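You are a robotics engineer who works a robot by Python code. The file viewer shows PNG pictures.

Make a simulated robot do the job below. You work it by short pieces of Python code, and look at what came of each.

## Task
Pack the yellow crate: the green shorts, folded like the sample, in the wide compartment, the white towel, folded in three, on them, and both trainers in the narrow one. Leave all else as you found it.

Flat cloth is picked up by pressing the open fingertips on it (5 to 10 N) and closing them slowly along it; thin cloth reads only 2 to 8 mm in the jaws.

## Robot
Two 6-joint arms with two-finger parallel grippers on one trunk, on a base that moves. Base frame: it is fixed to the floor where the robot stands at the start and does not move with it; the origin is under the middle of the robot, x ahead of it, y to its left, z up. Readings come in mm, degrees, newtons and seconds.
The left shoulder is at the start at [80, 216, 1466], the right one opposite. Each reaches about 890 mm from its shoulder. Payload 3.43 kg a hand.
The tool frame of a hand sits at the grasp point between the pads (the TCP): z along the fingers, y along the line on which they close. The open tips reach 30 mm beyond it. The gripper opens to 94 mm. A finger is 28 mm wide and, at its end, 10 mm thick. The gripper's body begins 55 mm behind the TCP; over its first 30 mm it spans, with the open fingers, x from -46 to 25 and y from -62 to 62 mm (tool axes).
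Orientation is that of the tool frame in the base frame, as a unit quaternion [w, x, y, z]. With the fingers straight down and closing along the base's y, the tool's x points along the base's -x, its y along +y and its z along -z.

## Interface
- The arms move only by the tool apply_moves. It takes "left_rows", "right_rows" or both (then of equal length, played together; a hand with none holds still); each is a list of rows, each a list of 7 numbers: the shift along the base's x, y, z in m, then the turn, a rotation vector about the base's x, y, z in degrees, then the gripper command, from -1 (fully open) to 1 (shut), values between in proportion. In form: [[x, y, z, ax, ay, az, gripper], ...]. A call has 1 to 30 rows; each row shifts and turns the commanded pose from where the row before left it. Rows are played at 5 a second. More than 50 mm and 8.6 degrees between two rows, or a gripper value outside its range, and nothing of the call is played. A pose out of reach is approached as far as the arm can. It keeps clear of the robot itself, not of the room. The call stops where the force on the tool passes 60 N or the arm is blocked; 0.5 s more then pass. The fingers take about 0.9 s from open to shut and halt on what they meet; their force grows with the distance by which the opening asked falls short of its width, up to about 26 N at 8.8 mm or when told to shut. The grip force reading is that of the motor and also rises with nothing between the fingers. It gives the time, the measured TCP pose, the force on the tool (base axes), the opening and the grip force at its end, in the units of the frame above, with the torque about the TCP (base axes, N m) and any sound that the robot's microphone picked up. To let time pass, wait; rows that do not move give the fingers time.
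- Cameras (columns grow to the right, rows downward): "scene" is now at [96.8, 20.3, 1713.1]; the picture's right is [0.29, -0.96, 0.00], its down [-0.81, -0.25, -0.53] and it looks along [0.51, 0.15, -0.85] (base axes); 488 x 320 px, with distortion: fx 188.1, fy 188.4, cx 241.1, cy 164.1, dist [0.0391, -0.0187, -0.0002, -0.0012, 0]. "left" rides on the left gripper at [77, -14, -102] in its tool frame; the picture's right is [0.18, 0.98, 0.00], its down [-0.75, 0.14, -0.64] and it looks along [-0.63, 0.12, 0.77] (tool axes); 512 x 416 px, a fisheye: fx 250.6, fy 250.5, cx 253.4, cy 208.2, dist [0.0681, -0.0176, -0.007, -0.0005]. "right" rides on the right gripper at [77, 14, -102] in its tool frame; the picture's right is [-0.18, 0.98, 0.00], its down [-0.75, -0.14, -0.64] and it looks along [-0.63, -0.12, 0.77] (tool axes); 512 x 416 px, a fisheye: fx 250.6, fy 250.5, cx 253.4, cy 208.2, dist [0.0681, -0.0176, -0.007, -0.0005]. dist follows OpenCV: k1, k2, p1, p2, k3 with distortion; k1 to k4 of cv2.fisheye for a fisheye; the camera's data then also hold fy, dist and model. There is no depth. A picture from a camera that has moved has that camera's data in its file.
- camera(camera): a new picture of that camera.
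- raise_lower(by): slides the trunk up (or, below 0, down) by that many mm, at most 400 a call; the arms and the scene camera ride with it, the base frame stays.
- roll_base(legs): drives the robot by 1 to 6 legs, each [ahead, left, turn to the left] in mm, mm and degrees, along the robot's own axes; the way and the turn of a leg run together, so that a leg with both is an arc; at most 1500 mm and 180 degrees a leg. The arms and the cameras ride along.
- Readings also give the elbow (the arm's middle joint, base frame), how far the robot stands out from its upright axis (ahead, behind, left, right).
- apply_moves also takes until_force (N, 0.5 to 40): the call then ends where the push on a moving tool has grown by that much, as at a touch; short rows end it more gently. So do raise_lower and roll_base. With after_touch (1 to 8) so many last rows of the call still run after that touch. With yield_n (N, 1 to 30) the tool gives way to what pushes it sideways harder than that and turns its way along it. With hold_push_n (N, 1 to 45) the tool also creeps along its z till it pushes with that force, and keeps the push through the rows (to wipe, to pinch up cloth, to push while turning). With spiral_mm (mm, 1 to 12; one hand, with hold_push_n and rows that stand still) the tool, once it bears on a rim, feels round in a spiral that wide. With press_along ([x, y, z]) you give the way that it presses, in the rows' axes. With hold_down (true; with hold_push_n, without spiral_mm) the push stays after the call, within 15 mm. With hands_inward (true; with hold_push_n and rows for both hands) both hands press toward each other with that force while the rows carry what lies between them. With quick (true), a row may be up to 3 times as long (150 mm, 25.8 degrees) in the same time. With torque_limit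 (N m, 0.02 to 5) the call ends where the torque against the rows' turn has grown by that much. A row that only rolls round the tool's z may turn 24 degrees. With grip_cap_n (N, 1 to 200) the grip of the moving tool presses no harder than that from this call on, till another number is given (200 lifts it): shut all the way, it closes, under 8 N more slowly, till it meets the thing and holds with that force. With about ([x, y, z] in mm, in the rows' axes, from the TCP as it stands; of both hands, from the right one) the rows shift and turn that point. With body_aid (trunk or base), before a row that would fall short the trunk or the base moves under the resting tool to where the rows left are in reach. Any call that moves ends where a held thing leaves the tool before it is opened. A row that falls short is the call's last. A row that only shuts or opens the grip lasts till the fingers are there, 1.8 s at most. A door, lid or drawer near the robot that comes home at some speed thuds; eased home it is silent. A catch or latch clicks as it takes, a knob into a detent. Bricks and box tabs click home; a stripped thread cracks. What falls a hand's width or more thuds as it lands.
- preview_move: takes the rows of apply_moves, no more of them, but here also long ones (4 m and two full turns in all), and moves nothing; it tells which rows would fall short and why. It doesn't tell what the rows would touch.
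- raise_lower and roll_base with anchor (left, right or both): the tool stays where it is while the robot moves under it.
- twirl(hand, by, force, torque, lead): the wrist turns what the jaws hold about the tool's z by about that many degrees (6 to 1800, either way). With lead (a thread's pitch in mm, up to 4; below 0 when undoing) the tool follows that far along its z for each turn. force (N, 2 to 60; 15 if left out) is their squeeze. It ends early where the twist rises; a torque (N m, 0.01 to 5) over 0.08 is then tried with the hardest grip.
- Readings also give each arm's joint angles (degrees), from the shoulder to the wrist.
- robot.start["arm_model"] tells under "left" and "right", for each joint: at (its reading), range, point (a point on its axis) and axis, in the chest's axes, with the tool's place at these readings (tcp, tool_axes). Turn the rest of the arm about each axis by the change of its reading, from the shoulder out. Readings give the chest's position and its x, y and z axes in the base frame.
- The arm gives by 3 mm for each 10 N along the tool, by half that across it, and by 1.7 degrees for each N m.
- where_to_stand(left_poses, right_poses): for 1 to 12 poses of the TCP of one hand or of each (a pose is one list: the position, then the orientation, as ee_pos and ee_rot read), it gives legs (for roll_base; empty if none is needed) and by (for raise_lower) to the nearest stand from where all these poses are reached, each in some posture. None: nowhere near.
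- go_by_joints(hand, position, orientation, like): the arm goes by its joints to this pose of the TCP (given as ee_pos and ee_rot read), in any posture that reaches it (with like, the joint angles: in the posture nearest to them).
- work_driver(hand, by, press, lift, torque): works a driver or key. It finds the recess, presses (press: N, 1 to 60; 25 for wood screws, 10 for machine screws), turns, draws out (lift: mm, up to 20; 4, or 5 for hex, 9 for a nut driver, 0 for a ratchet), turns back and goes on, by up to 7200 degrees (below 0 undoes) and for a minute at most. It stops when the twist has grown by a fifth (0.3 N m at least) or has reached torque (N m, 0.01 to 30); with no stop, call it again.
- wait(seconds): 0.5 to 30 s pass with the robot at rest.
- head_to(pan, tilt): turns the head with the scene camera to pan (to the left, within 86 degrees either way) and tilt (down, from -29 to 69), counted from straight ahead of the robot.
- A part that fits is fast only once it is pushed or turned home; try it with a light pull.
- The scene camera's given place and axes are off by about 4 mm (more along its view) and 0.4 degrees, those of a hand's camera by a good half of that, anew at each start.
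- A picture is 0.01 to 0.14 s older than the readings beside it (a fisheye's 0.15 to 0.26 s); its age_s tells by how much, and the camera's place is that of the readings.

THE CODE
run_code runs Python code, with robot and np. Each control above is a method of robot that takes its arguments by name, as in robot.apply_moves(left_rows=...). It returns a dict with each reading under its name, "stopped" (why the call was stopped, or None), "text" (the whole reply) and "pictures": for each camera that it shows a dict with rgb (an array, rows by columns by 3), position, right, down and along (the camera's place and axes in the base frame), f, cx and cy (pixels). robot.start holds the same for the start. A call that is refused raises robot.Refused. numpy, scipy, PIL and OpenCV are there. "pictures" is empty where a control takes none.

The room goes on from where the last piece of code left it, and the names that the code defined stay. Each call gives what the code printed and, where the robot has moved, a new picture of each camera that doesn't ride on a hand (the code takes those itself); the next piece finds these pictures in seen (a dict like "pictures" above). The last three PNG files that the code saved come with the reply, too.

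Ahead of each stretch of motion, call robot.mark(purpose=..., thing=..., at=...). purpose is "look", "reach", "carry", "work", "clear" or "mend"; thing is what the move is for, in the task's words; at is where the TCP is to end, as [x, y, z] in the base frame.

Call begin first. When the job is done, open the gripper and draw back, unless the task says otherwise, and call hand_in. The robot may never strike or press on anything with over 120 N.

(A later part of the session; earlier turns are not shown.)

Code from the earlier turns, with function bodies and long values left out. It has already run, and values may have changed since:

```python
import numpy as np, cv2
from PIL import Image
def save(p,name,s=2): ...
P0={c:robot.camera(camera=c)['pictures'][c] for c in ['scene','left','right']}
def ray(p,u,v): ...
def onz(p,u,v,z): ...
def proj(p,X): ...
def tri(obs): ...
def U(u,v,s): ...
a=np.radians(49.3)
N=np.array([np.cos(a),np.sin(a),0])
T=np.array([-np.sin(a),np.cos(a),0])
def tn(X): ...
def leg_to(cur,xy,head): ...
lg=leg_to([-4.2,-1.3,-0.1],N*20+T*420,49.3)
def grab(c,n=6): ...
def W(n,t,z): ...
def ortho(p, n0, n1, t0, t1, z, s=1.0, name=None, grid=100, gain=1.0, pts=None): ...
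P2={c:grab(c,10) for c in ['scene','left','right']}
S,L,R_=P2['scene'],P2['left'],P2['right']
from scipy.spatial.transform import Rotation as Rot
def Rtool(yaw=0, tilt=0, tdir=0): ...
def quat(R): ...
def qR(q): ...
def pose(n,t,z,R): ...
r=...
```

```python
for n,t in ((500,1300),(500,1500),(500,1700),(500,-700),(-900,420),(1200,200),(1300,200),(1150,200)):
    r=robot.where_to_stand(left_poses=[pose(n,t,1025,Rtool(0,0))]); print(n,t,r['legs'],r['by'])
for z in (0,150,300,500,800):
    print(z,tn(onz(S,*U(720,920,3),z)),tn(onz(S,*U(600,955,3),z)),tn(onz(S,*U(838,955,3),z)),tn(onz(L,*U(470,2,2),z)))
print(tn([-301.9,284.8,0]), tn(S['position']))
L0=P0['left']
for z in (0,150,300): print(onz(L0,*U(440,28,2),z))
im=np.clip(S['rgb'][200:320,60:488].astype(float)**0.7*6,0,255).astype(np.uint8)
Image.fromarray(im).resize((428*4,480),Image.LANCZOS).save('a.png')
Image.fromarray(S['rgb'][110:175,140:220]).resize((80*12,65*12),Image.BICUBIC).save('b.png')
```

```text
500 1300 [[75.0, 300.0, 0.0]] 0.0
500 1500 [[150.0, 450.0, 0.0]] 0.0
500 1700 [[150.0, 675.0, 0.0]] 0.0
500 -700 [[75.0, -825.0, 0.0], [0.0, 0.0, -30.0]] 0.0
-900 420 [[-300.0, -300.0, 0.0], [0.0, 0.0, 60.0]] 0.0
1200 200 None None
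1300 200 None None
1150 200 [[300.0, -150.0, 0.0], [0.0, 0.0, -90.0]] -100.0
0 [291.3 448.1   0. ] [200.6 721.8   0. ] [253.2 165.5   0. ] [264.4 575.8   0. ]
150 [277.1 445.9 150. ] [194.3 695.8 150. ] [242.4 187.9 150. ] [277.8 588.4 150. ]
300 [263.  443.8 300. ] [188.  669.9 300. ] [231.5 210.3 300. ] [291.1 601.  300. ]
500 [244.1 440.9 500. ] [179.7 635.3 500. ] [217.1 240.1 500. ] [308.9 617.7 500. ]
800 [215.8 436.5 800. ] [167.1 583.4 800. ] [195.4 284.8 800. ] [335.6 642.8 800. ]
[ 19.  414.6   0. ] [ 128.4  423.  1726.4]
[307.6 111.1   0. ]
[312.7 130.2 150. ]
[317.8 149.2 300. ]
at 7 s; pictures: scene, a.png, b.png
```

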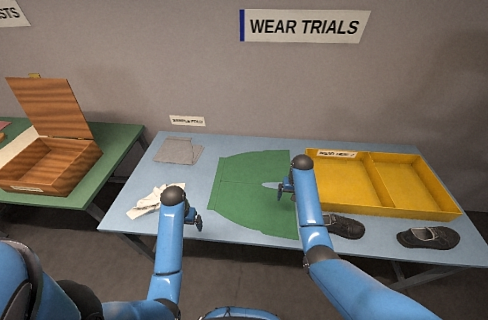

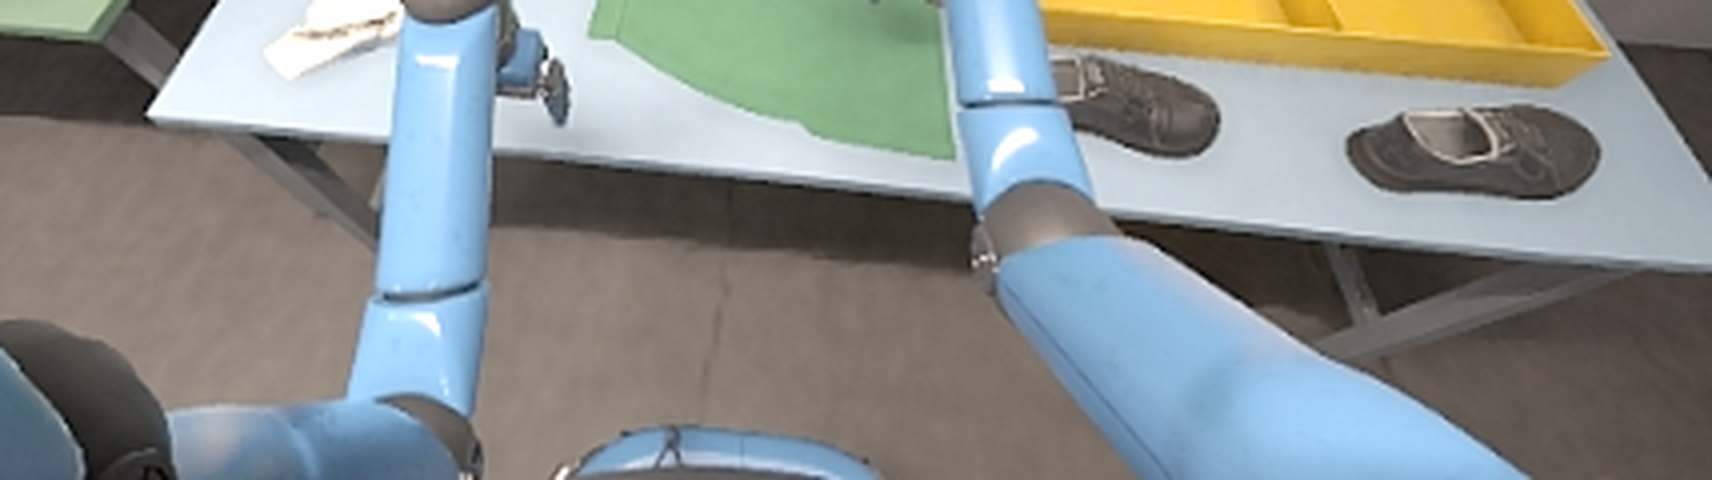

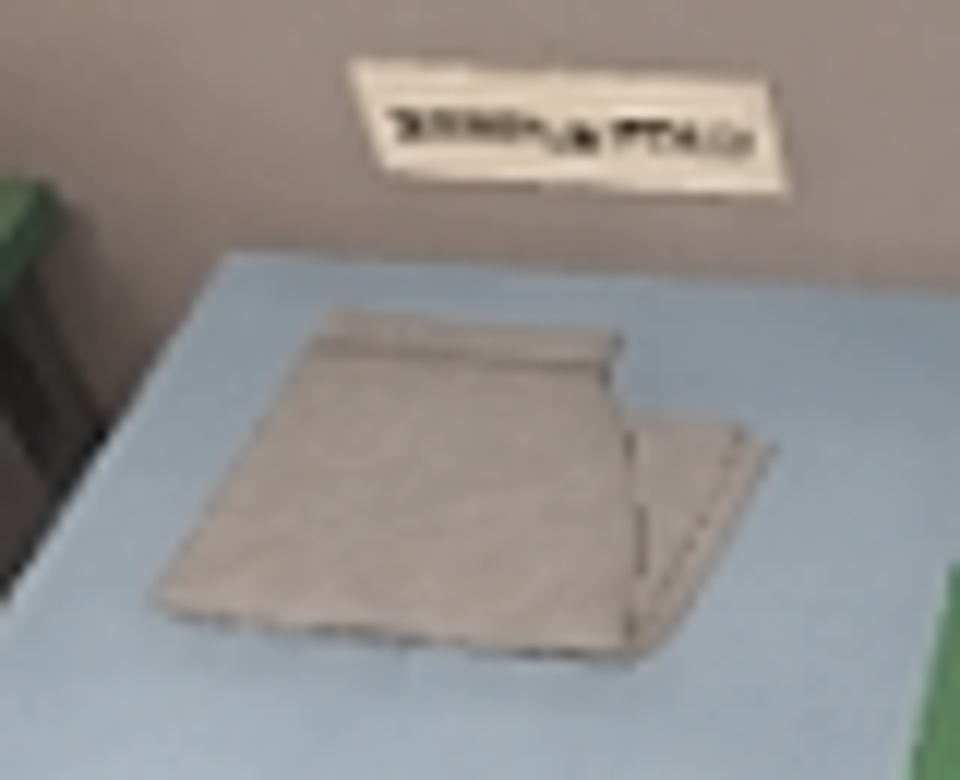

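```python
from scipy.optimize import least_squares
AM=robot.start['arm_model']; IDX=[0,1,3,4,5,6]
def fk(h,q):
    m=AM[h]; R=np.eye(3); p=np.zeros(3); pts=[]
    for j,i in enumerate(IDX):
        pt=np.array(m['point'][i]); ax=np.array(m['axis'][i]); ax=ax/np.linalg.norm(ax)
        pts.append(R@pt+p)
        Rj=Rot.from_rotvec(ax*np.radians(q[j]-m['at'][i])).as_matrix()
        p=p+R@(pt-Rj@pt); R=R@Rj
    return R@np.array(m['tcp'])+p, R@np.array(m['tool_axes']).T, pts
def chest(b):  # b=(n,t,turn from facing the table, z)
    return W(b[0],b[1],b[3]), Rot.from_rotvec([0,0,a+np.radians(b[2])]).as_matrix()
def ik(h,b,P,R,q0=None):
    c,C=chest(b); Pl=C.T@(P-c); Rl=C.T@R
    rg=np.array([AM[h]['range'][i] for i in IDX]); 
    if q0 is None: q0=[0,30,80,0,-90,0]
    q0=np.clip(q0,rg[:,0]+.1,rg[:,1]-.1)
    def f(q):
        p,Rr,_=fk(h,q); return np.r_[p-Pl,np.degrees(Rot.from_matrix(Rr@Rl.T).as_rotvec())*3]
    s=least_squares(f,q0,bounds=(rg[:,0],rg[:,1]),max_nfev=60)
    pts=fk(h,s.x)[2]
    return s.x,float(np.linalg.norm(s.fun)),tn(C@pts[2]+c),tn(C@pts[4]+c)
rr=robot.camera(camera='right'); print(rr.keys())
print(fk('left',[8.2,.3,113.3,0,-113.5,-8.2])[:2])
ortho(P2['right'],450,1150,100,750,797,1.2,'o1.png',grid=50)
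ortho(S,450,1200,100,750,797,1.2,'o2.png',grid=50)
for b in [(319,400,15,1136),(319,400,15,1166),(330,400,15,1186),(319,420,13,1136)]:
    print(b)
    for h,n,t,yaw in (('right',1110,205,90),('right',1110,205,-90),('left',995,640,90),('left',995,640,-90)):
        print('  ',h,yaw,*ik(h,b,W(n,t,825),Rtool(yaw)))
```

```text
dict_keys(['stopped', 'text', 'taken', 'pictures'])
(array([ 421.3,  264.8, -473.7]), array([[-1.,  0.,  0.],
       [ 0.,  1.,  0.],
       [-0.,  0., -1.]]))
(319, 400, 15, 1136)
   right 90 [  15.6   62.9   38.3    0.  -101.2  -90.6] 1.9812252225986987e-13 [ 791.4  208.6 1004.3] [1110.1  205.  1030. ]
   right -90 [  15.6   62.9   38.4    0.  -101.3   89.4] 2.669771052607994e-13 [ 791.3  208.6 1004. ] [1109.9  205.  1030. ]
   left 90 [ -14.    61.8   40.7    0.  -102.5   89. ] 6.249450920447855e-12 [677.  634.6 997.5] [ 995.   640.1 1030. ]
   left -90 [ -14.    61.8   40.7    0.  -102.5  -91. ] 1.0433199695957641e-11 [677.  634.6 997.6] [ 995.   640.1 1030. ]
(319, 400, 15, 1166)
   right 90 [ 15.6  62.5  33.8   0.  -96.3 -90.6] 3.2850312229737753e-13 [ 790.4  208.6 1031.7] [1110.1  205.  1030. ]
   right -90 [ 15.6  62.4  33.9   0.  -96.4  89.4] 1.6248975096396539e-13 [ 790.2  208.6 1031.4] [1109.9  205.  1030. ]
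   left 90 [-14.   61.1  36.6  -0.  -97.8  89. ] 3.75140625256279e-13 [ 675.4  634.6 1023.7] [ 995.   640.1 1030. ]
   left -90 [-14.   61.1  36.6  -0.  -97.8 -91. ] 1.2677465975171333e-13 [ 675.4  634.6 1023.8] [ 995.   640.1 1030. ]
(330, 400, 15, 1186)
   right 90 [ 15.6  58.2  39.    0.  -97.2 -90.6] 2.7970079680564376e-12 [ 790.4  208.7 1026.8] [1110.1  205.  1030. ]
   right -90 [ 15.6  58.2  39.1   0.  -97.3  89.4] 1.9848500082941565e-12 [ 790.2  208.7 1026.5] [1109.9  205.  1030. ]
   left 90 [-14.   57.1  41.3  -0.  -98.4  89. ] 4.029070275570888e-13 [ 675.5  634.5 1020.4] [ 995.   640.1 1030. ]
   left -90 [-14.   57.1  41.3  -0.  -98.4 -91. ] 7.914547197742902e-13 [ 675.5  634.5 1020.4] [ 995.   640.1 1030. ]
(319, 420, 13, 1136)
   right 90 [ 15.   65.8  32.4   0.  -98.2 -92. ] 5.63158362871364e-13 [ 790.6  216.  1021.2] [1110.1  205.  1030. ]
   right -90 [ 15.   65.7  32.6   0.  -98.3  88. ] 4.560545087084565e-13 [ 790.5  216.  1020.8] [1109.9  205.  1030. ]
   left 90 [ -13.7   59.3   45.7    0.  -105.1   90.7] 3.5354557342638386e-13 [678.8 643.9 983.3] [ 995.   640.1 1030. ]
   left -90 [ -13.7   59.3   45.7    0.  -105.1  -89.3] 2.6055739878101357e-13 [678.8 643.9 983.3] [ 995.   640.1 1030. ]
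at 7 s; pictures: o1.png, o2.png
```

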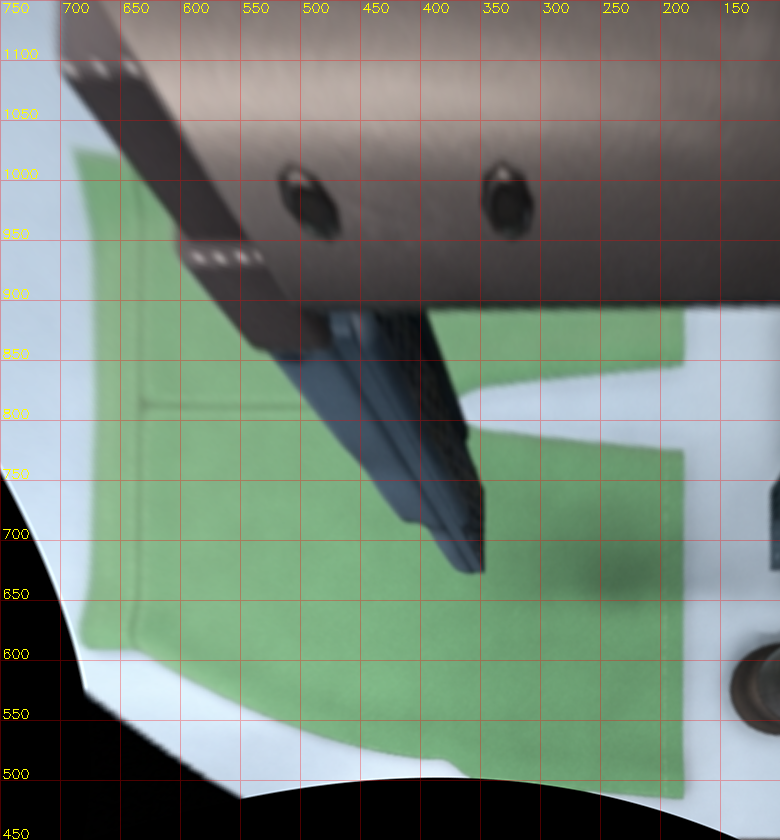

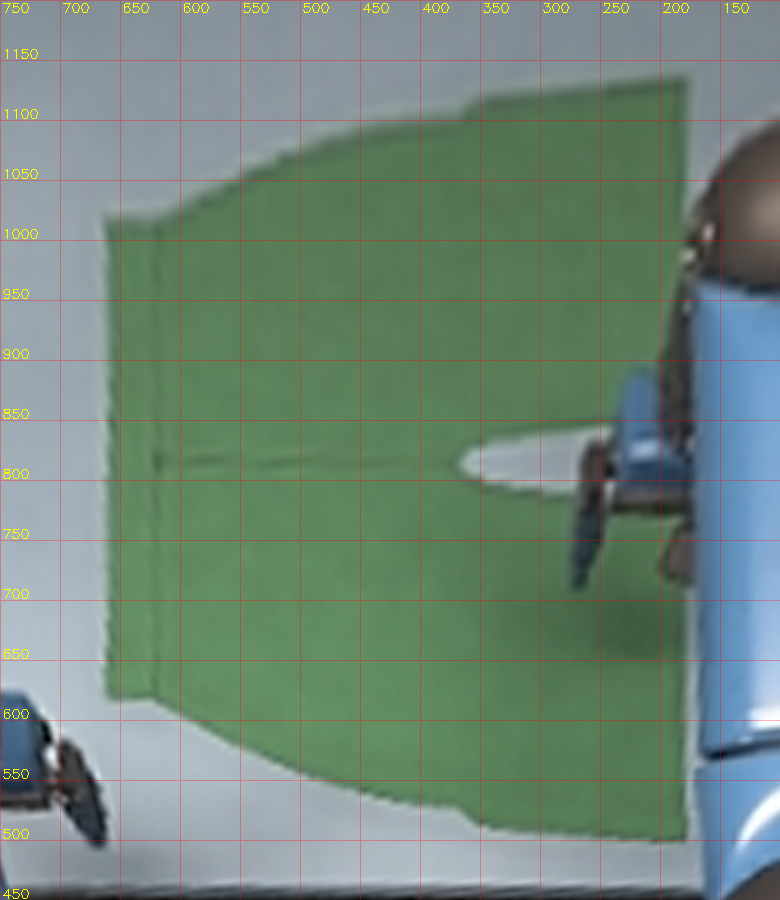

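```python
r=robot.where_to_stand(left_poses=[pose(980,638,830,Rtool(90))],right_poses=[pose(1095,202,830,Rtool(90))]); print(r['text'])
r=robot.where_to_stand(left_poses=[pose(980,638,830,Rtool(90))],right_poses=[pose(1095,202,830,Rtool(-90))]); print(r['text'])
from scipy.spatial.transform import Slerp
from scipy.interpolate import PchipInterpolator
ST={}
def upd(r):
    for k in ('left_ee_pos','left_ee_rot','right_ee_pos','right_ee_rot','robot x, y, heading','chest position','left_joint angles','right_joint angles','left_width','right_width'):
        if k in r: ST[k]=r[k]
    return r
G={'left':-1.,'right':-1.}
def gw(w): return float(np.clip(1-2*w/94.,-1,1))
def cur(h): return np.array(ST[h+'_ee_pos'],float), qR(ST[h+'_ee_rot'])
def base():
    x,y,h=ST['robot x, y, heading']; q=tn([x,y,0]); return (q[0],q[1],h-np.degrees(a),ST['chest position'][2])
def show(r):
    upd(r)
    print('t',r.get('t'),'stopped:',r['stopped'],'base',np.array(base()))
    for h in ('left','right'):
        print(' ',h,tn(r[h+'_ee_pos']),'F',tn(r[h+'_ft_force']),'w',r[h+'_width'],'gf',r[h+'_grip_force'],'q',r[h+'_joint angles'],'elb',tn(r[h+'_elbow']))
    known=('t','left_','right_','trunk','robot x','stands','chest','head')
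    for l in r['text'].split('\n'):
        if not l.startswith(known) or 'mean' in l or l.startswith('to'): print('  >',l)
    return r
def dense(h,wps,K=200,start=None):
    # wps: list of (P(world),R,grip width or None); smooth path through them, one knot per waypoint
    P0_,R0=cur(h) if start is None else start
    Ps=[P0_]+[np.array(w[0],float) for w in wps]; Rs=[R0]+[w[1] for w in wps]
    gs=[G[h]]
    for w in wps: gs.append(gs[-1] if len(w)<3 or w[2] is None else gw(w[2]))
    return np.array(Ps),Rot.from_matrix(np.array(Rs)),np.array(gs)
def plan(paths,step=40,astep=7.5,nmin=1,ease=True):
    D={h:dense(h,w) for h,w in paths.items()}
    m=len(next(iter(D.values()))[0])
    seg=np.zeros(m-1)
    for h,(Ps,Rs,gs) in D.items():
        d=np.linalg.norm(np.diff(Ps,axis=0),axis=1)/step; an=np.degrees((Rs[1:]*Rs[:-1].inv()).magnitude())/astep
        seg=np.maximum(seg,np.maximum(d,an))
    seg=np.maximum(seg,.3); kn=np.r_[0,np.cumsum(seg)]
    n=max(nmin,int(np.ceil(kn[-1]))+(1 if ease else 0))
    while True:
        wgt=np.ones(n)
        if ease and n>=4: wgt[0]=.55; wgt[-1]=.45
        s=np.r_[0,np.cumsum(wgt)]/wgt.sum()*kn[-1]; s[-1]=kn[-1]
        out={};ab={};ok=True
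        for h,(Ps,Rs,gs) in D.items():
            P=PchipInterpolator(kn,np.array([tn(p) for p in Ps]))(s) if m>2 else np.array([tn(Ps[0]+(Ps[1]-Ps[0])*x/kn[-1]) for x in s])
            P=np.array([W(*p) for p in P])
            R=Slerp(kn,Rs)(s); g=np.interp(s,kn,gs)
            dp=np.diff(P,axis=0); dr=np.degrees((R[1:]*R[:-1].inv()).as_rotvec())
            if np.linalg.norm(dp,axis=1).max()>49.5 or np.linalg.norm(dr,axis=1).max()>8.5: ok=False
            out[h+'_rows']=np.c_[dp/1000,dr,g[1:]].tolist(); ab[h]=(P[1:],R[1:])
        if ok: return out,ab
        n+=1
def check(ab,b=None,v=False):
    b=b or base()
    for h,(P,R) in ab.items():
        q=np.array(ST[h+'_joint angles'])[IDX]; E=[];Q=[];EL=[]
        for i in range(len(P)):
            q,e,el,wr=ik(h,b,P[i],R[i].as_matrix(),q); E.append(e);Q.append(q);EL.append(el)
            if v: print(h,i,tn(P[i]),q,round(e,1),el,wr)
        Q=np.array(Q); print(h,len(P),'rows maxerr',round(max(E),1),'qmin',Q.min(0),'qmax',Q.max(0),'min elbow z',round(min(e[2] for e in EL)))
def play(rows,**k):
    r=robot.apply_moves(**rows,**k)
    for h in ('left','right'):
        if h+'_rows' in rows: G[h]=rows[h+'_rows'][-1][6]
    return show(r)
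def go(paths,step=40,astep=7.5,nmin=1,**k):
    rows,ab=plan(paths,step,astep,nmin); return play(rows,**k)
def mark(p,thing,P): robot.mark(purpose=p,thing=thing,at=[round(float(v),1) for v in P])
def drive(n,t,turn,**k):
    lg=leg_to(ST['robot x, y, heading'],W(n,t,0),np.degrees(a)+turn); return show(robot.roll_base(legs=[lg],**k))
upd(r if 'left_ee_pos' in r else {})
ST.update({'left_ee_pos':[-229.6,776.8,992.3],'left_ee_rot':[0,-.42,.907,.001],'right_ee_pos':[203.,620.,1013.1],'right_ee_rot':[-.001,-.419,.908,0],'robot x, y, heading':[-301.9,284.8,49.7],'chest position':[-299.8,284.1,1466.2]})
print(base())
```

```text
legs: None
by: None
legs: None
by: None
(np.float64(19.048150832695978), np.float64(414.5983815089669), np.float64(0.4000000000000057), 1466.2)
at 7 s; pictures: scene
```

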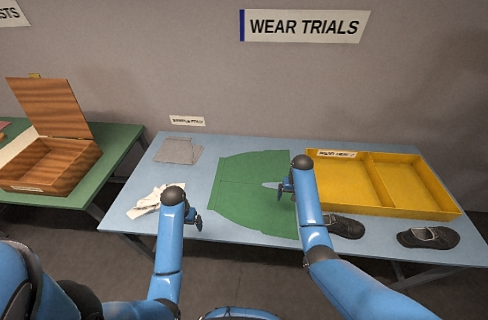

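```python
def wts(**k):
    r=robot.where_to_stand(**k); return r['legs'],r['by']
for yaw in (0,90,-90):
  print(yaw,wts(right_poses=[pose(1095,202,830,Rtool(yaw))]),wts(left_poses=[pose(980,638,830,Rtool(yaw))]))
for nl in (850,900,930,960):
  print(nl,wts(left_poses=[pose(nl,638,830,Rtool(90))],right_poses=[pose(1095,202,830,Rtool(90))]))
for nr in (1000,1030,1060):
  print(nr,wts(left_poses=[pose(980,638,830,Rtool(90))],right_poses=[pose(nr,202,830,Rtool(90))]))
```

```text
0 ([[300.0, 0.0, 0.0], [0.0, 0.0, 15.0]], -400.0) ([[300.0, 0.0, 0.0], [0.0, 0.0, -15.0]], -200.0)
90 ([[300.0, 0.0, 0.0], [0.0, 0.0, 15.0]], -400.0) ([[300.0, 0.0, 0.0], [0.0, 0.0, -15.0]], -200.0)
-90 ([[300.0, 0.0, 0.0], [0.0, 0.0, 15.0]], -400.0) ([[300.0, 0.0, 0.0], [0.0, 0.0, -15.0]], -200.0)
850 (None, None)
900 (None, None)
930 (None, None)
960 (None, None)
1000 ([[300.0, 0.0, 0.0]], -300.0)
1030 ([[300.0, 0.0, 0.0]], -300.0)
1060 (None, None)
at 7 s; pictures: scene
```

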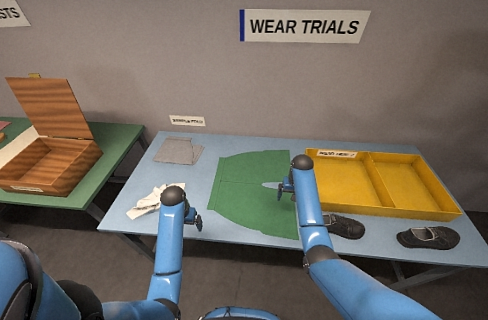

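```python
mark("reach","the green shorts",W(675,765,992))
drive(315,405,14)
P3={c:grab(c,8) for c in ['scene','left','right']}
for c in P3: save(P3[c],c+'.png',3 if c=='scene' else 2)
```

```text
t 10.1 stopped: None base [ 316.1  405.8   13.8 1466.2]
  left [665.  762.8 992.7] F [1.3 0.8 1.7] w 93.9 gf 0.0 q [8.2, 0.3, 0.0, 113.3, 0.0, -113.6, -8.2] elb [ 382.1  649.2 1104. ]
  right [ 923.6  382.3 1014.2] F [ 0.8 -0.2  0.3] w 93.9 gf 0.0 q [-5.6, 25.8, 0.0, 82.2, 0.0, -108.0, 5.6] elb [ 628.6  278.2 1156. ]
at 10 s; pictures: scene, scene.png, left.png, right.png
```

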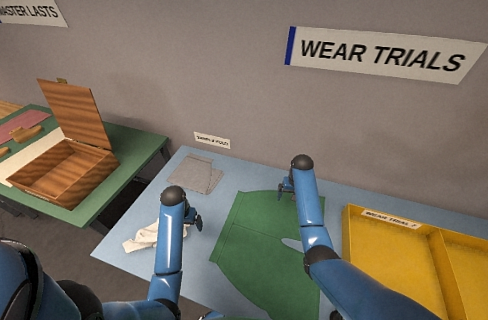

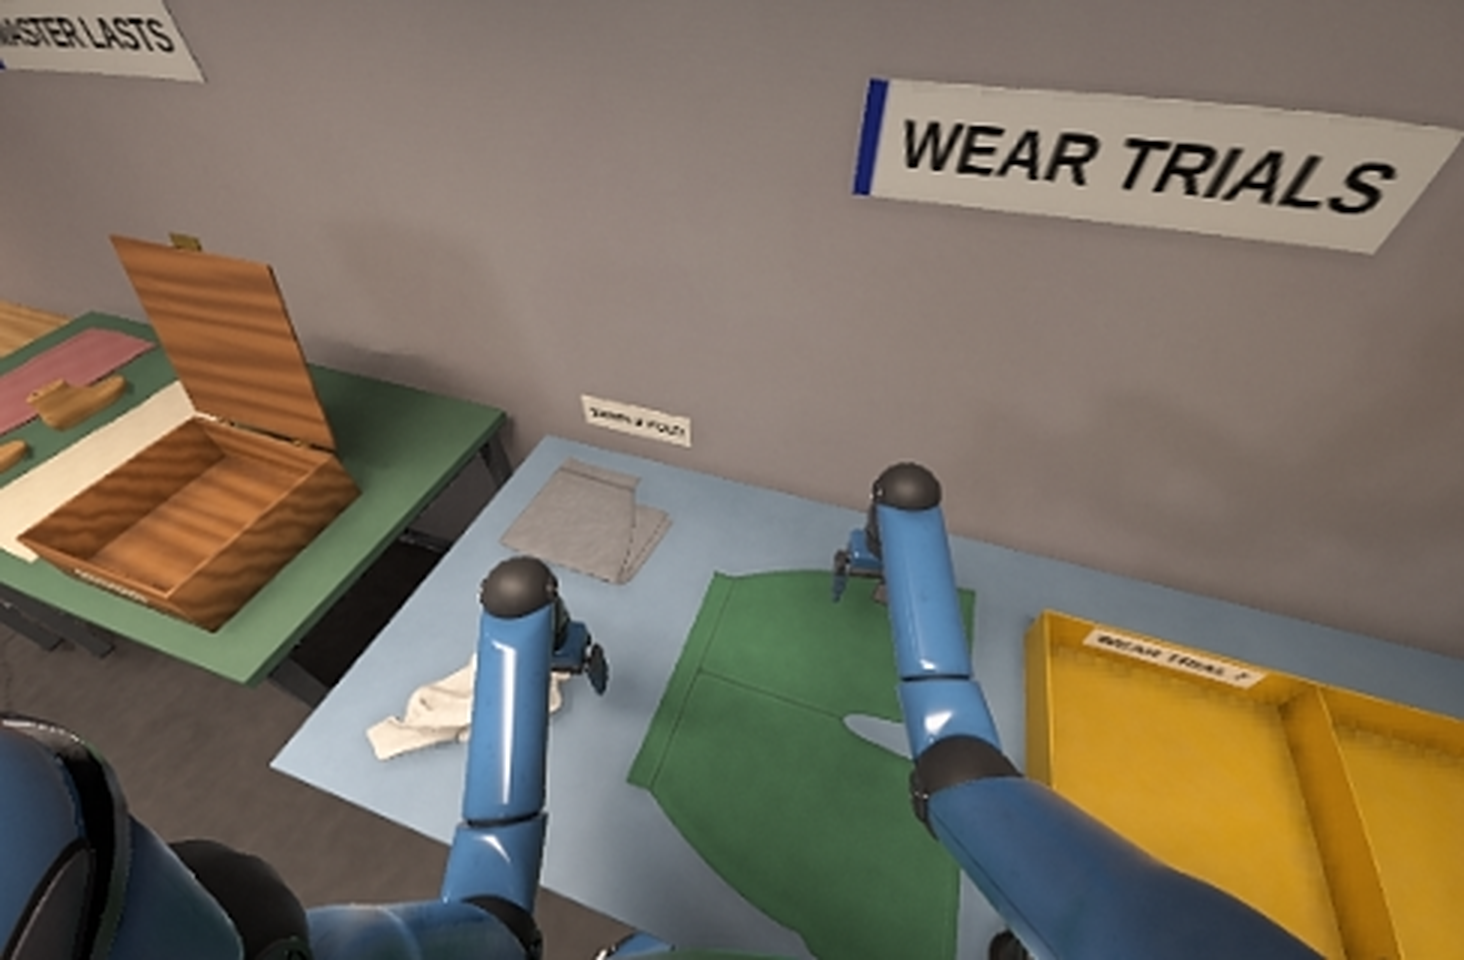

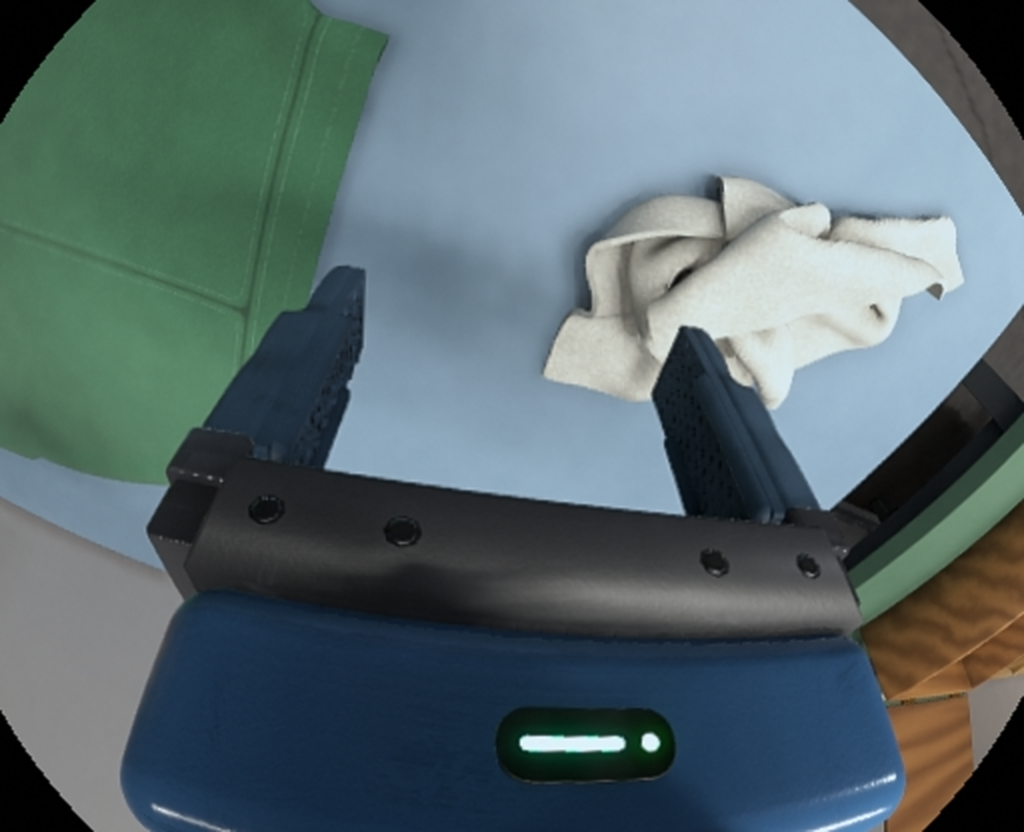

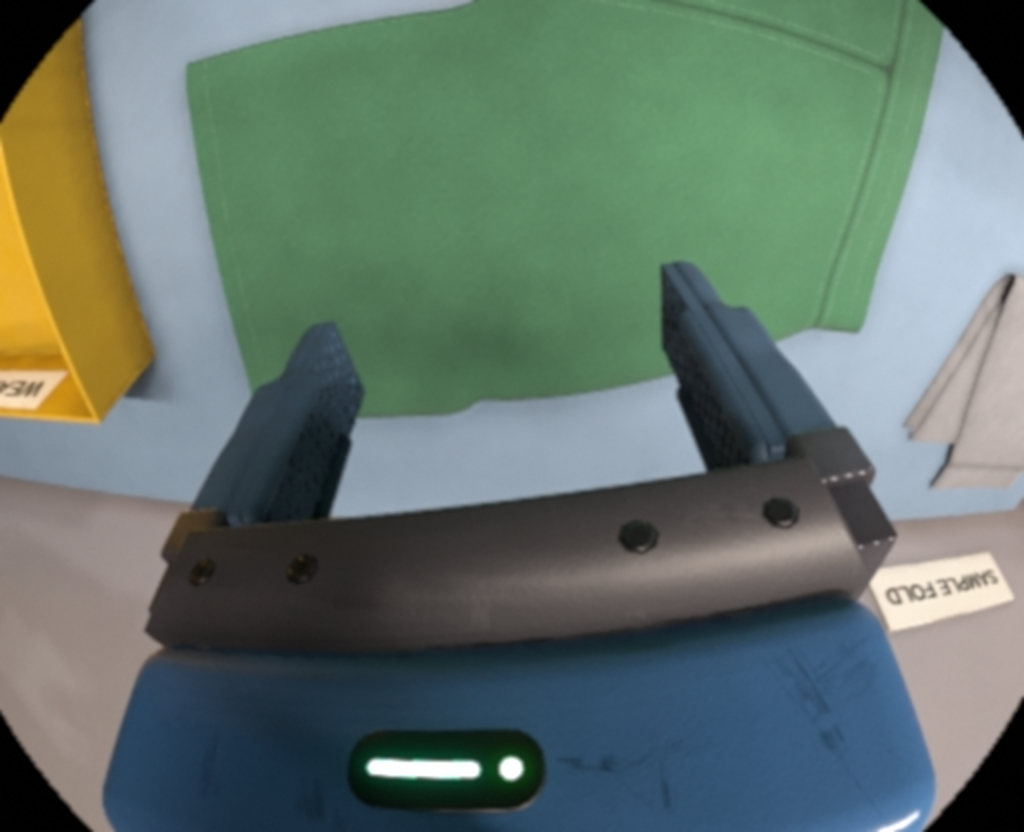

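```python
RL=Rtool(90); RR=Rtool(-90)
paths={'left':[(W(985,640,1160),RL,42)],'right':[(W(1097,205,1160),RR,42)]}
rows,ab=plan(paths); check(ab)
pv=robot.preview_move(**rows); print(pv['text'])
mark("reach","the green shorts",W(1097,205,1160))
play(rows)
P4={c:grab(c,8) for c in ['scene','left','right']}
for c in ('left','right'): save(P4[c],c+'.png',2)
ortho(P4['left'],880,1280,760,1160,805,2.2,'o2.png',grid=50)
```

```text
left 15 rows maxerr 15.3 qmin [ -13.3    2.5   48.4   -0.1 -115.    -3.5] qmax [   6.4   58.5  112.     0.  -106.8   89.5] min elbow z 1106
right 15 rows maxerr 0.0 qmin [  -4.4   27.1   43.1    0.  -111.1    8.5] qmax [  14.7   61.    81.2    0.  -104.1   89.1] min elbow z 1161
left hand would fall short: row 2, 3, 4, 5, 6, 7, 8, 10 (row 2: joint 5 at its end (1 is at the shoulder); short by 9.0 mm and 2.0 degrees; another posture of the arm reaches the last pose; with body_aid the robot looks for a place from which the rows are in reach)
t 11.1 stopped: None base [ 316.1  405.9   13.8 1466.2]
  left [ 694.   752.6 1005.8] F [0.4 0.7 0.2] w 87.9 gf 0.0 q [4.9, 4.4, 0.0, 111.0, -0.1, -115.4, 1.7] elb [ 407.4  655.1 1108. ]
  right [ 943.3  363.7 1030.3] F [1.4 0.1 0. ] w 87.9 gf 0.2 q [-2.8, 28.4, 0.0, 81.0, 0.0, -109.3, 14.3] elb [ 644.6  273.5 1164.9]
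  > left hand out of reach, approached as far as the arm can: row 2 (row 2: joint 5 at its end (1 is at the shoulder); short by 9.0 mm and 2.0 degrees)
  > left joints allow a turn about the tool's z of: [170.0, -170.0]
  > right joints allow a turn about the tool's z of: [150.0, -180.0]
at 11 s; pictures: scene, left.png, right.png, o2.png
```

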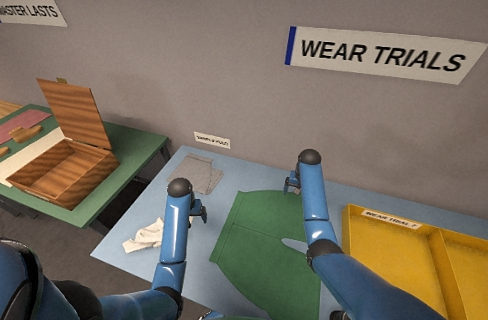

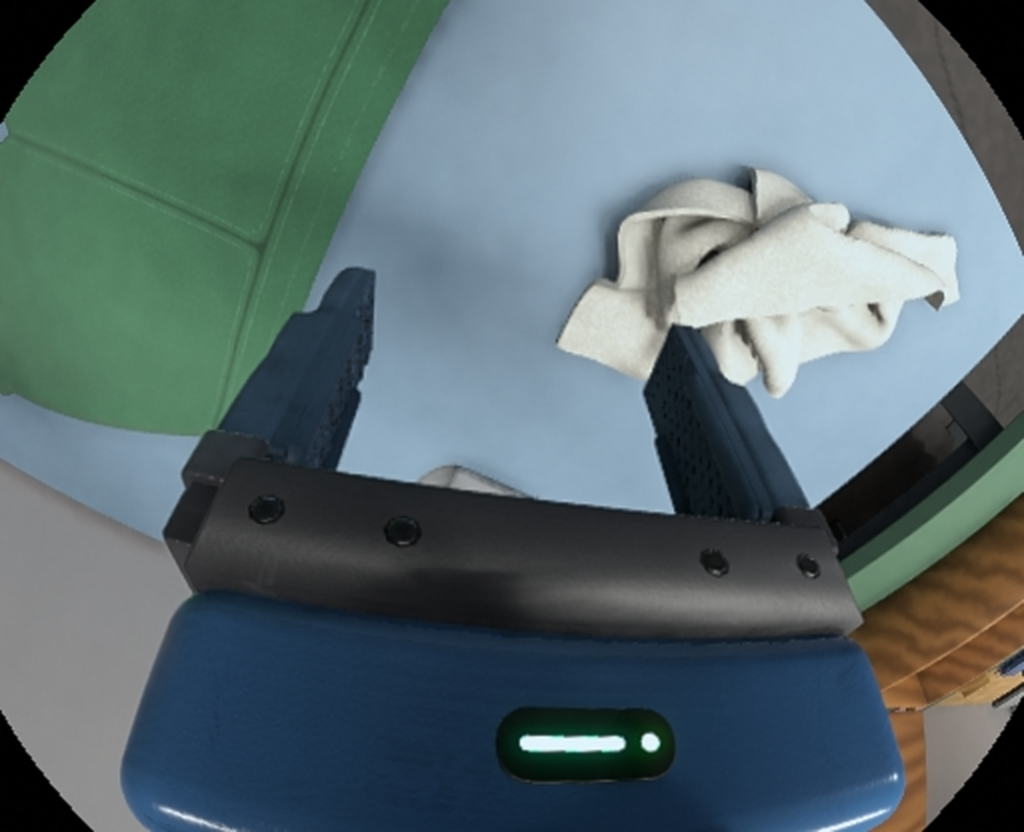

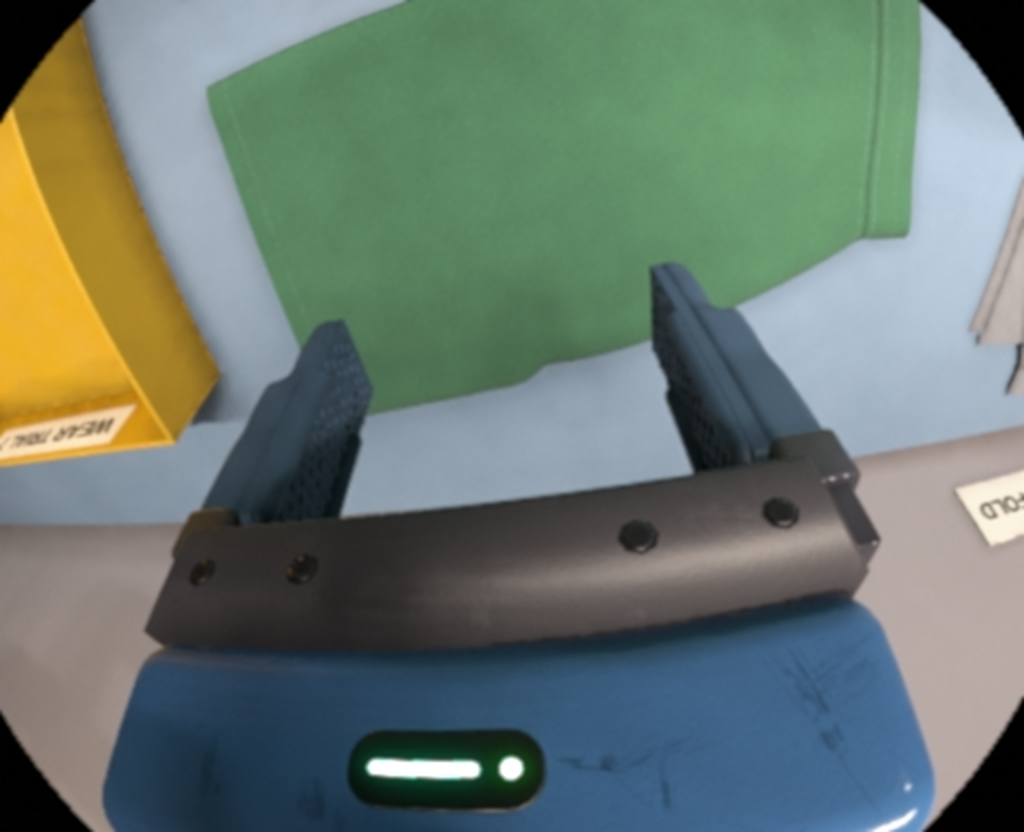

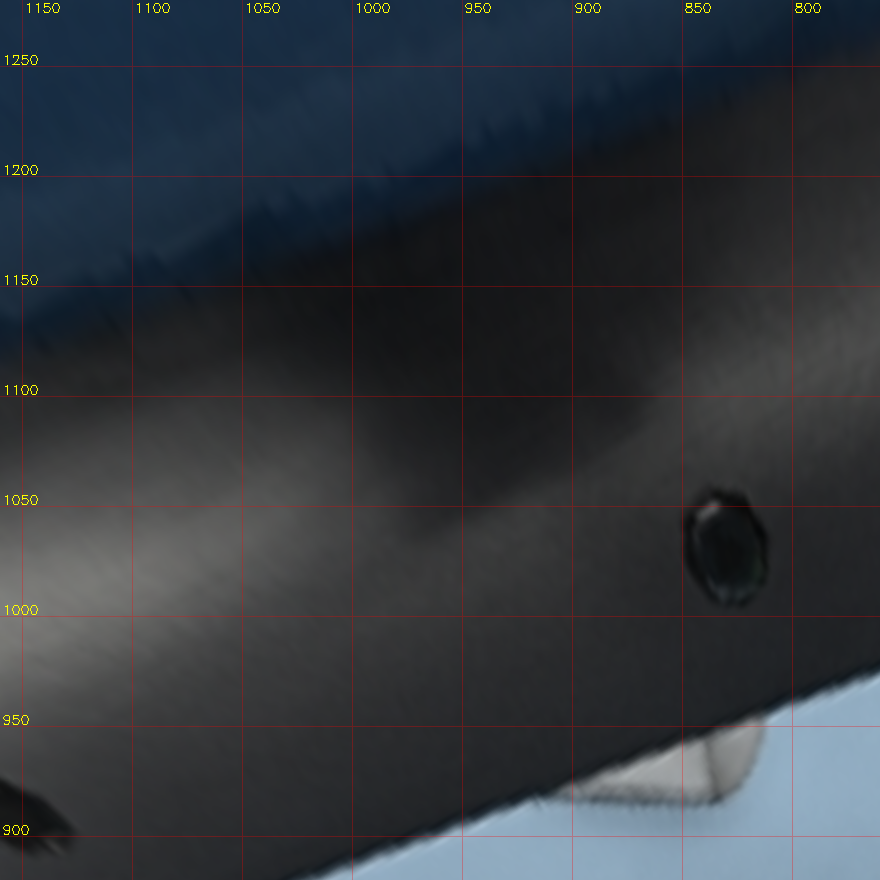

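```python
def safe(rows):
    pv=robot.preview_move(**rows)
    bad='short' in pv['text'] and 'would fall short' in pv['text']
    if bad: print('PREVIEW:',pv['text'])
    return not bad
def go(paths,step=40,astep=7.5,nmin=1,dry=False,**k):
    rows,ab=plan(paths,step,astep,nmin); check(ab)
    if not safe(rows): raise RuntimeError('not reachable')
    if dry: return rows
    return play(rows,**k)
def mid(h,R,f):
    R0=cur(h)[1]; return Slerp([0,1],Rot.from_matrix([R0,R]))(f).as_matrix()
paths={'left':[(W(850,700,1030),mid('left',RL,.5),60),(W(985,640,1160),RL,42)],'right':[(W(1020,285,1085),mid('right',RR,.5),60),(W(1097,205,1160),RR,42)]}
go(paths)
P4={c:grab(c,8) for c in ['scene','left','right']}
for c in ('left','right'): save(P4[c],c+'.png',2)
ortho(P4['left'],880,1280,760,1160,805,2.2,'o2.png',grid=50)
```

```text
left 14 rows maxerr 0.0 qmin [ -13.3    6.7   48.4   -0.1 -114.8    6. ] qmax [   3.5   58.5  108.2    0.  -106.8   89.5] min elbow z 1111
right 14 rows maxerr 0.0 qmin [  -1.9   29.7   43.1    0.  -109.7   17.2] qmax [  14.7   61.    79.3    0.  -104.1   89.1] min elbow z 1170
t 14.5 stopped: None base [ 316.2  405.9   13.8 1466.2]
  left [ 986.1  640.1 1160.1] F [1.4 1.  0.7] w 43.5 gf 0.1 q [-13.3, 57.7, 0.0, 50.1, -0.2, -107.7, 89.8] elb [ 671.9  637.3 1304. ]
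  right [1096.6  204.6 1160. ] F [ 0.2 -0.5  0.4] w 42.9 gf 0.0 q [14.8, 59.8, 0.0, 45.7, 0.1, -105.4, 89.1] elb [ 780.2  209.4 1316. ]
  > left joints allow a turn about the tool's z of: [260.0, -80.0]
  > right joints allow a turn about the tool's z of: [80.0, -260.0]
at 14 s; pictures: scene, left.png, right.png, o2.png
```

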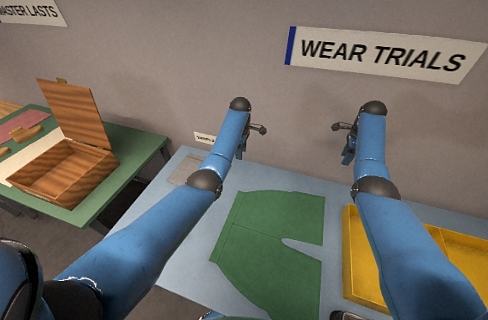

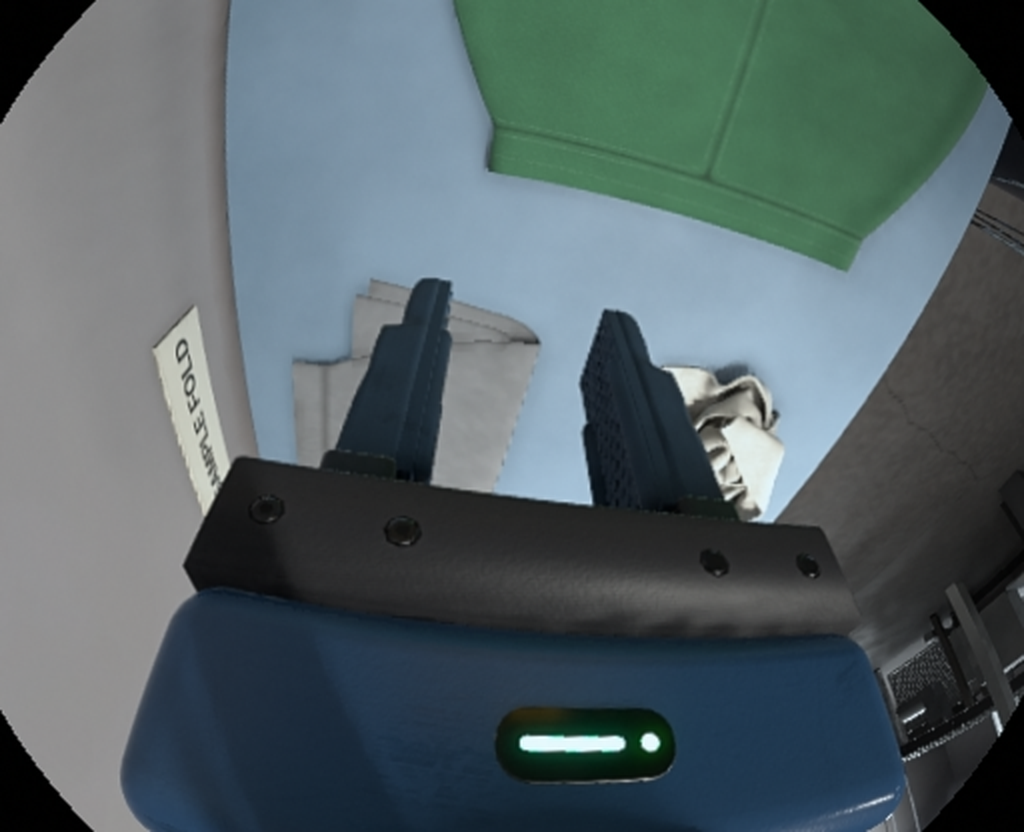

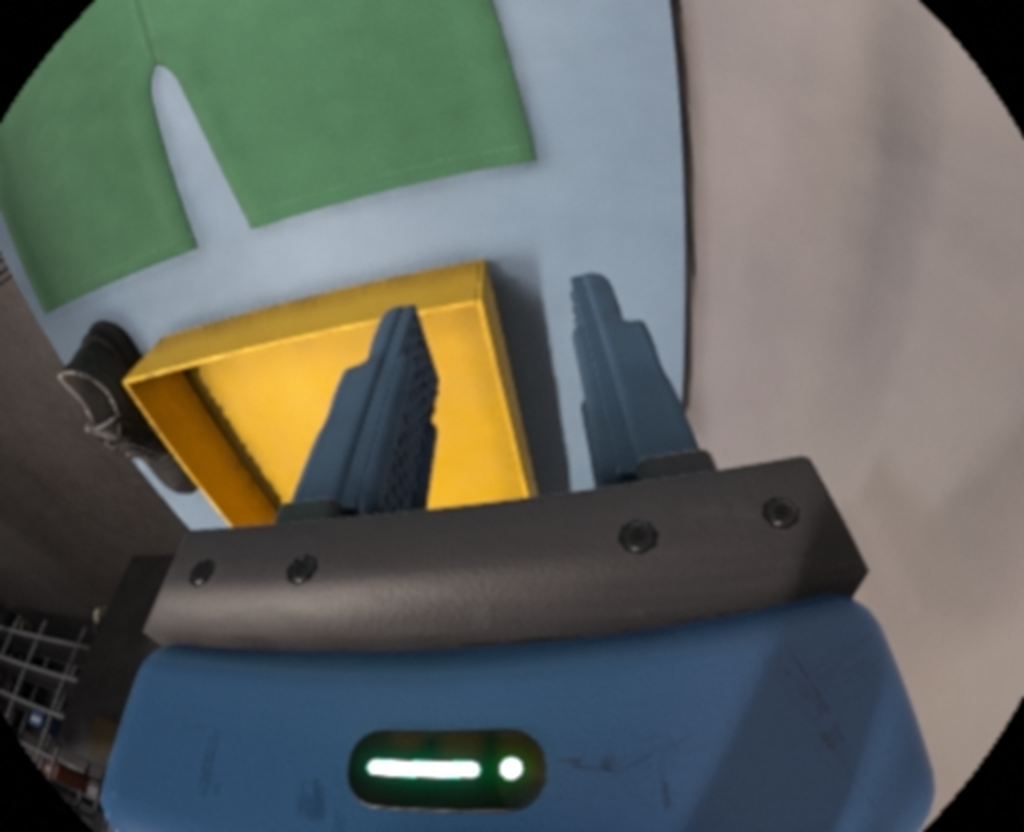

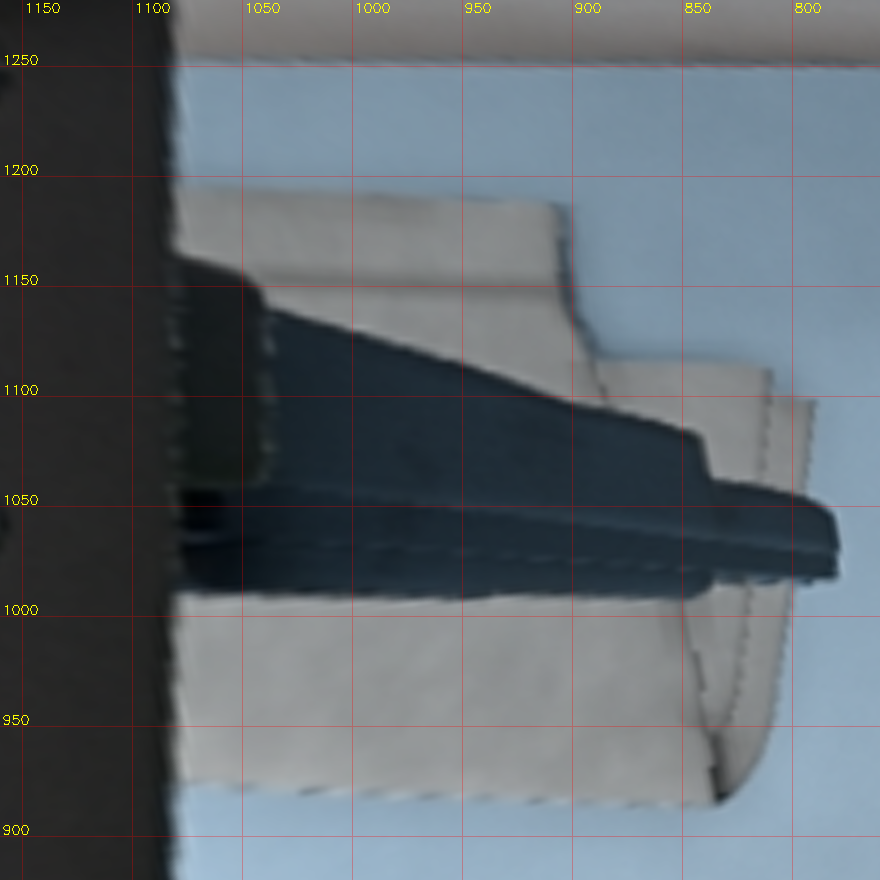

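```python
L4,R4=P4['left'],P4['right']; L3,R3=P3['left'],P3['right']
for n,o in dict(hem_far=[(R4,*U(537,160,2)),(P3['scene'],*U(975,590,3)),(P2['scene'],*U(868,450,3))],
  hem_in_far=[(R4,*U(252,228,2)),(R3,*U(187,64,2)),(P2['right'],*U(480,469,2))],
  hem_in_near=[(R4,*U(198,247,2)),(P2['right'],*U(461,409,2))],
  waist_far=[(L4,*U(489,171,2)),(R3,*U(861,331,2)),(P3['scene'],*U(714,572,3))],
  waist_near=[(L4,*U(847,270,2)),(L3,*U(388,37,2)),(P2['left'],*U(447,413,2))],
  seam=[(L4,*U(709,178,2)),(L3,*U(245,311,2))],
  cr_fl_top=[(R4,*U(481,303,2)),(R3,*U(98,421,2)),(P3['scene'],*U(1046,611,3))],
  cr_fl_bot=[(R4,*U(485,261,2)),(R3,*U(155,358,2))],
  cr_nl_top=[(R4,*U(124,383,2)),(P0['left'],*U(1019,291,2)),(P0['scene'],*U(453,549,3))],
  ).items():
    X,e=tri(o); print(n,tn(X),e)
ortho(L4,560,1100,450,760,800,1.8,'o1.png',grid=50)
ortho(R4,470,1200,0,450,800,1.4,'o2.png',grid=50)
ortho(P4['scene'],440,1200,0,760,800,1.2,'o3.png',grid=50)
```

```text
hem_far [1122.2  183.4  811.6] [6.0, 4.4, 4.5]
hem_in_far [837.3 185.6 806.3] [5.3, 4.3, 1.3]
hem_in_near [767.8 187.  804.3] [3.1, 3.1]
waist_far [996.8 659.3 820.7] [2.7, 4.0, 3.5]
waist_near [606.  667.3 804.9] [2.1, 1.4, 1.0]
seam [802.1 624.6 806.6] [1.6, 1.6]
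cr_fl_top [1055.5   95.2  894.6] [5.1, 3.6, 3.7]
cr_fl_bot [1055.5   99.6  811.2] [4.0, 4.0]
cr_nl_top [656.5  94.7 892.3] [5.3, 4.1, 6.1]
at 14 s; pictures: o1.png, o2.png, o3.png
```

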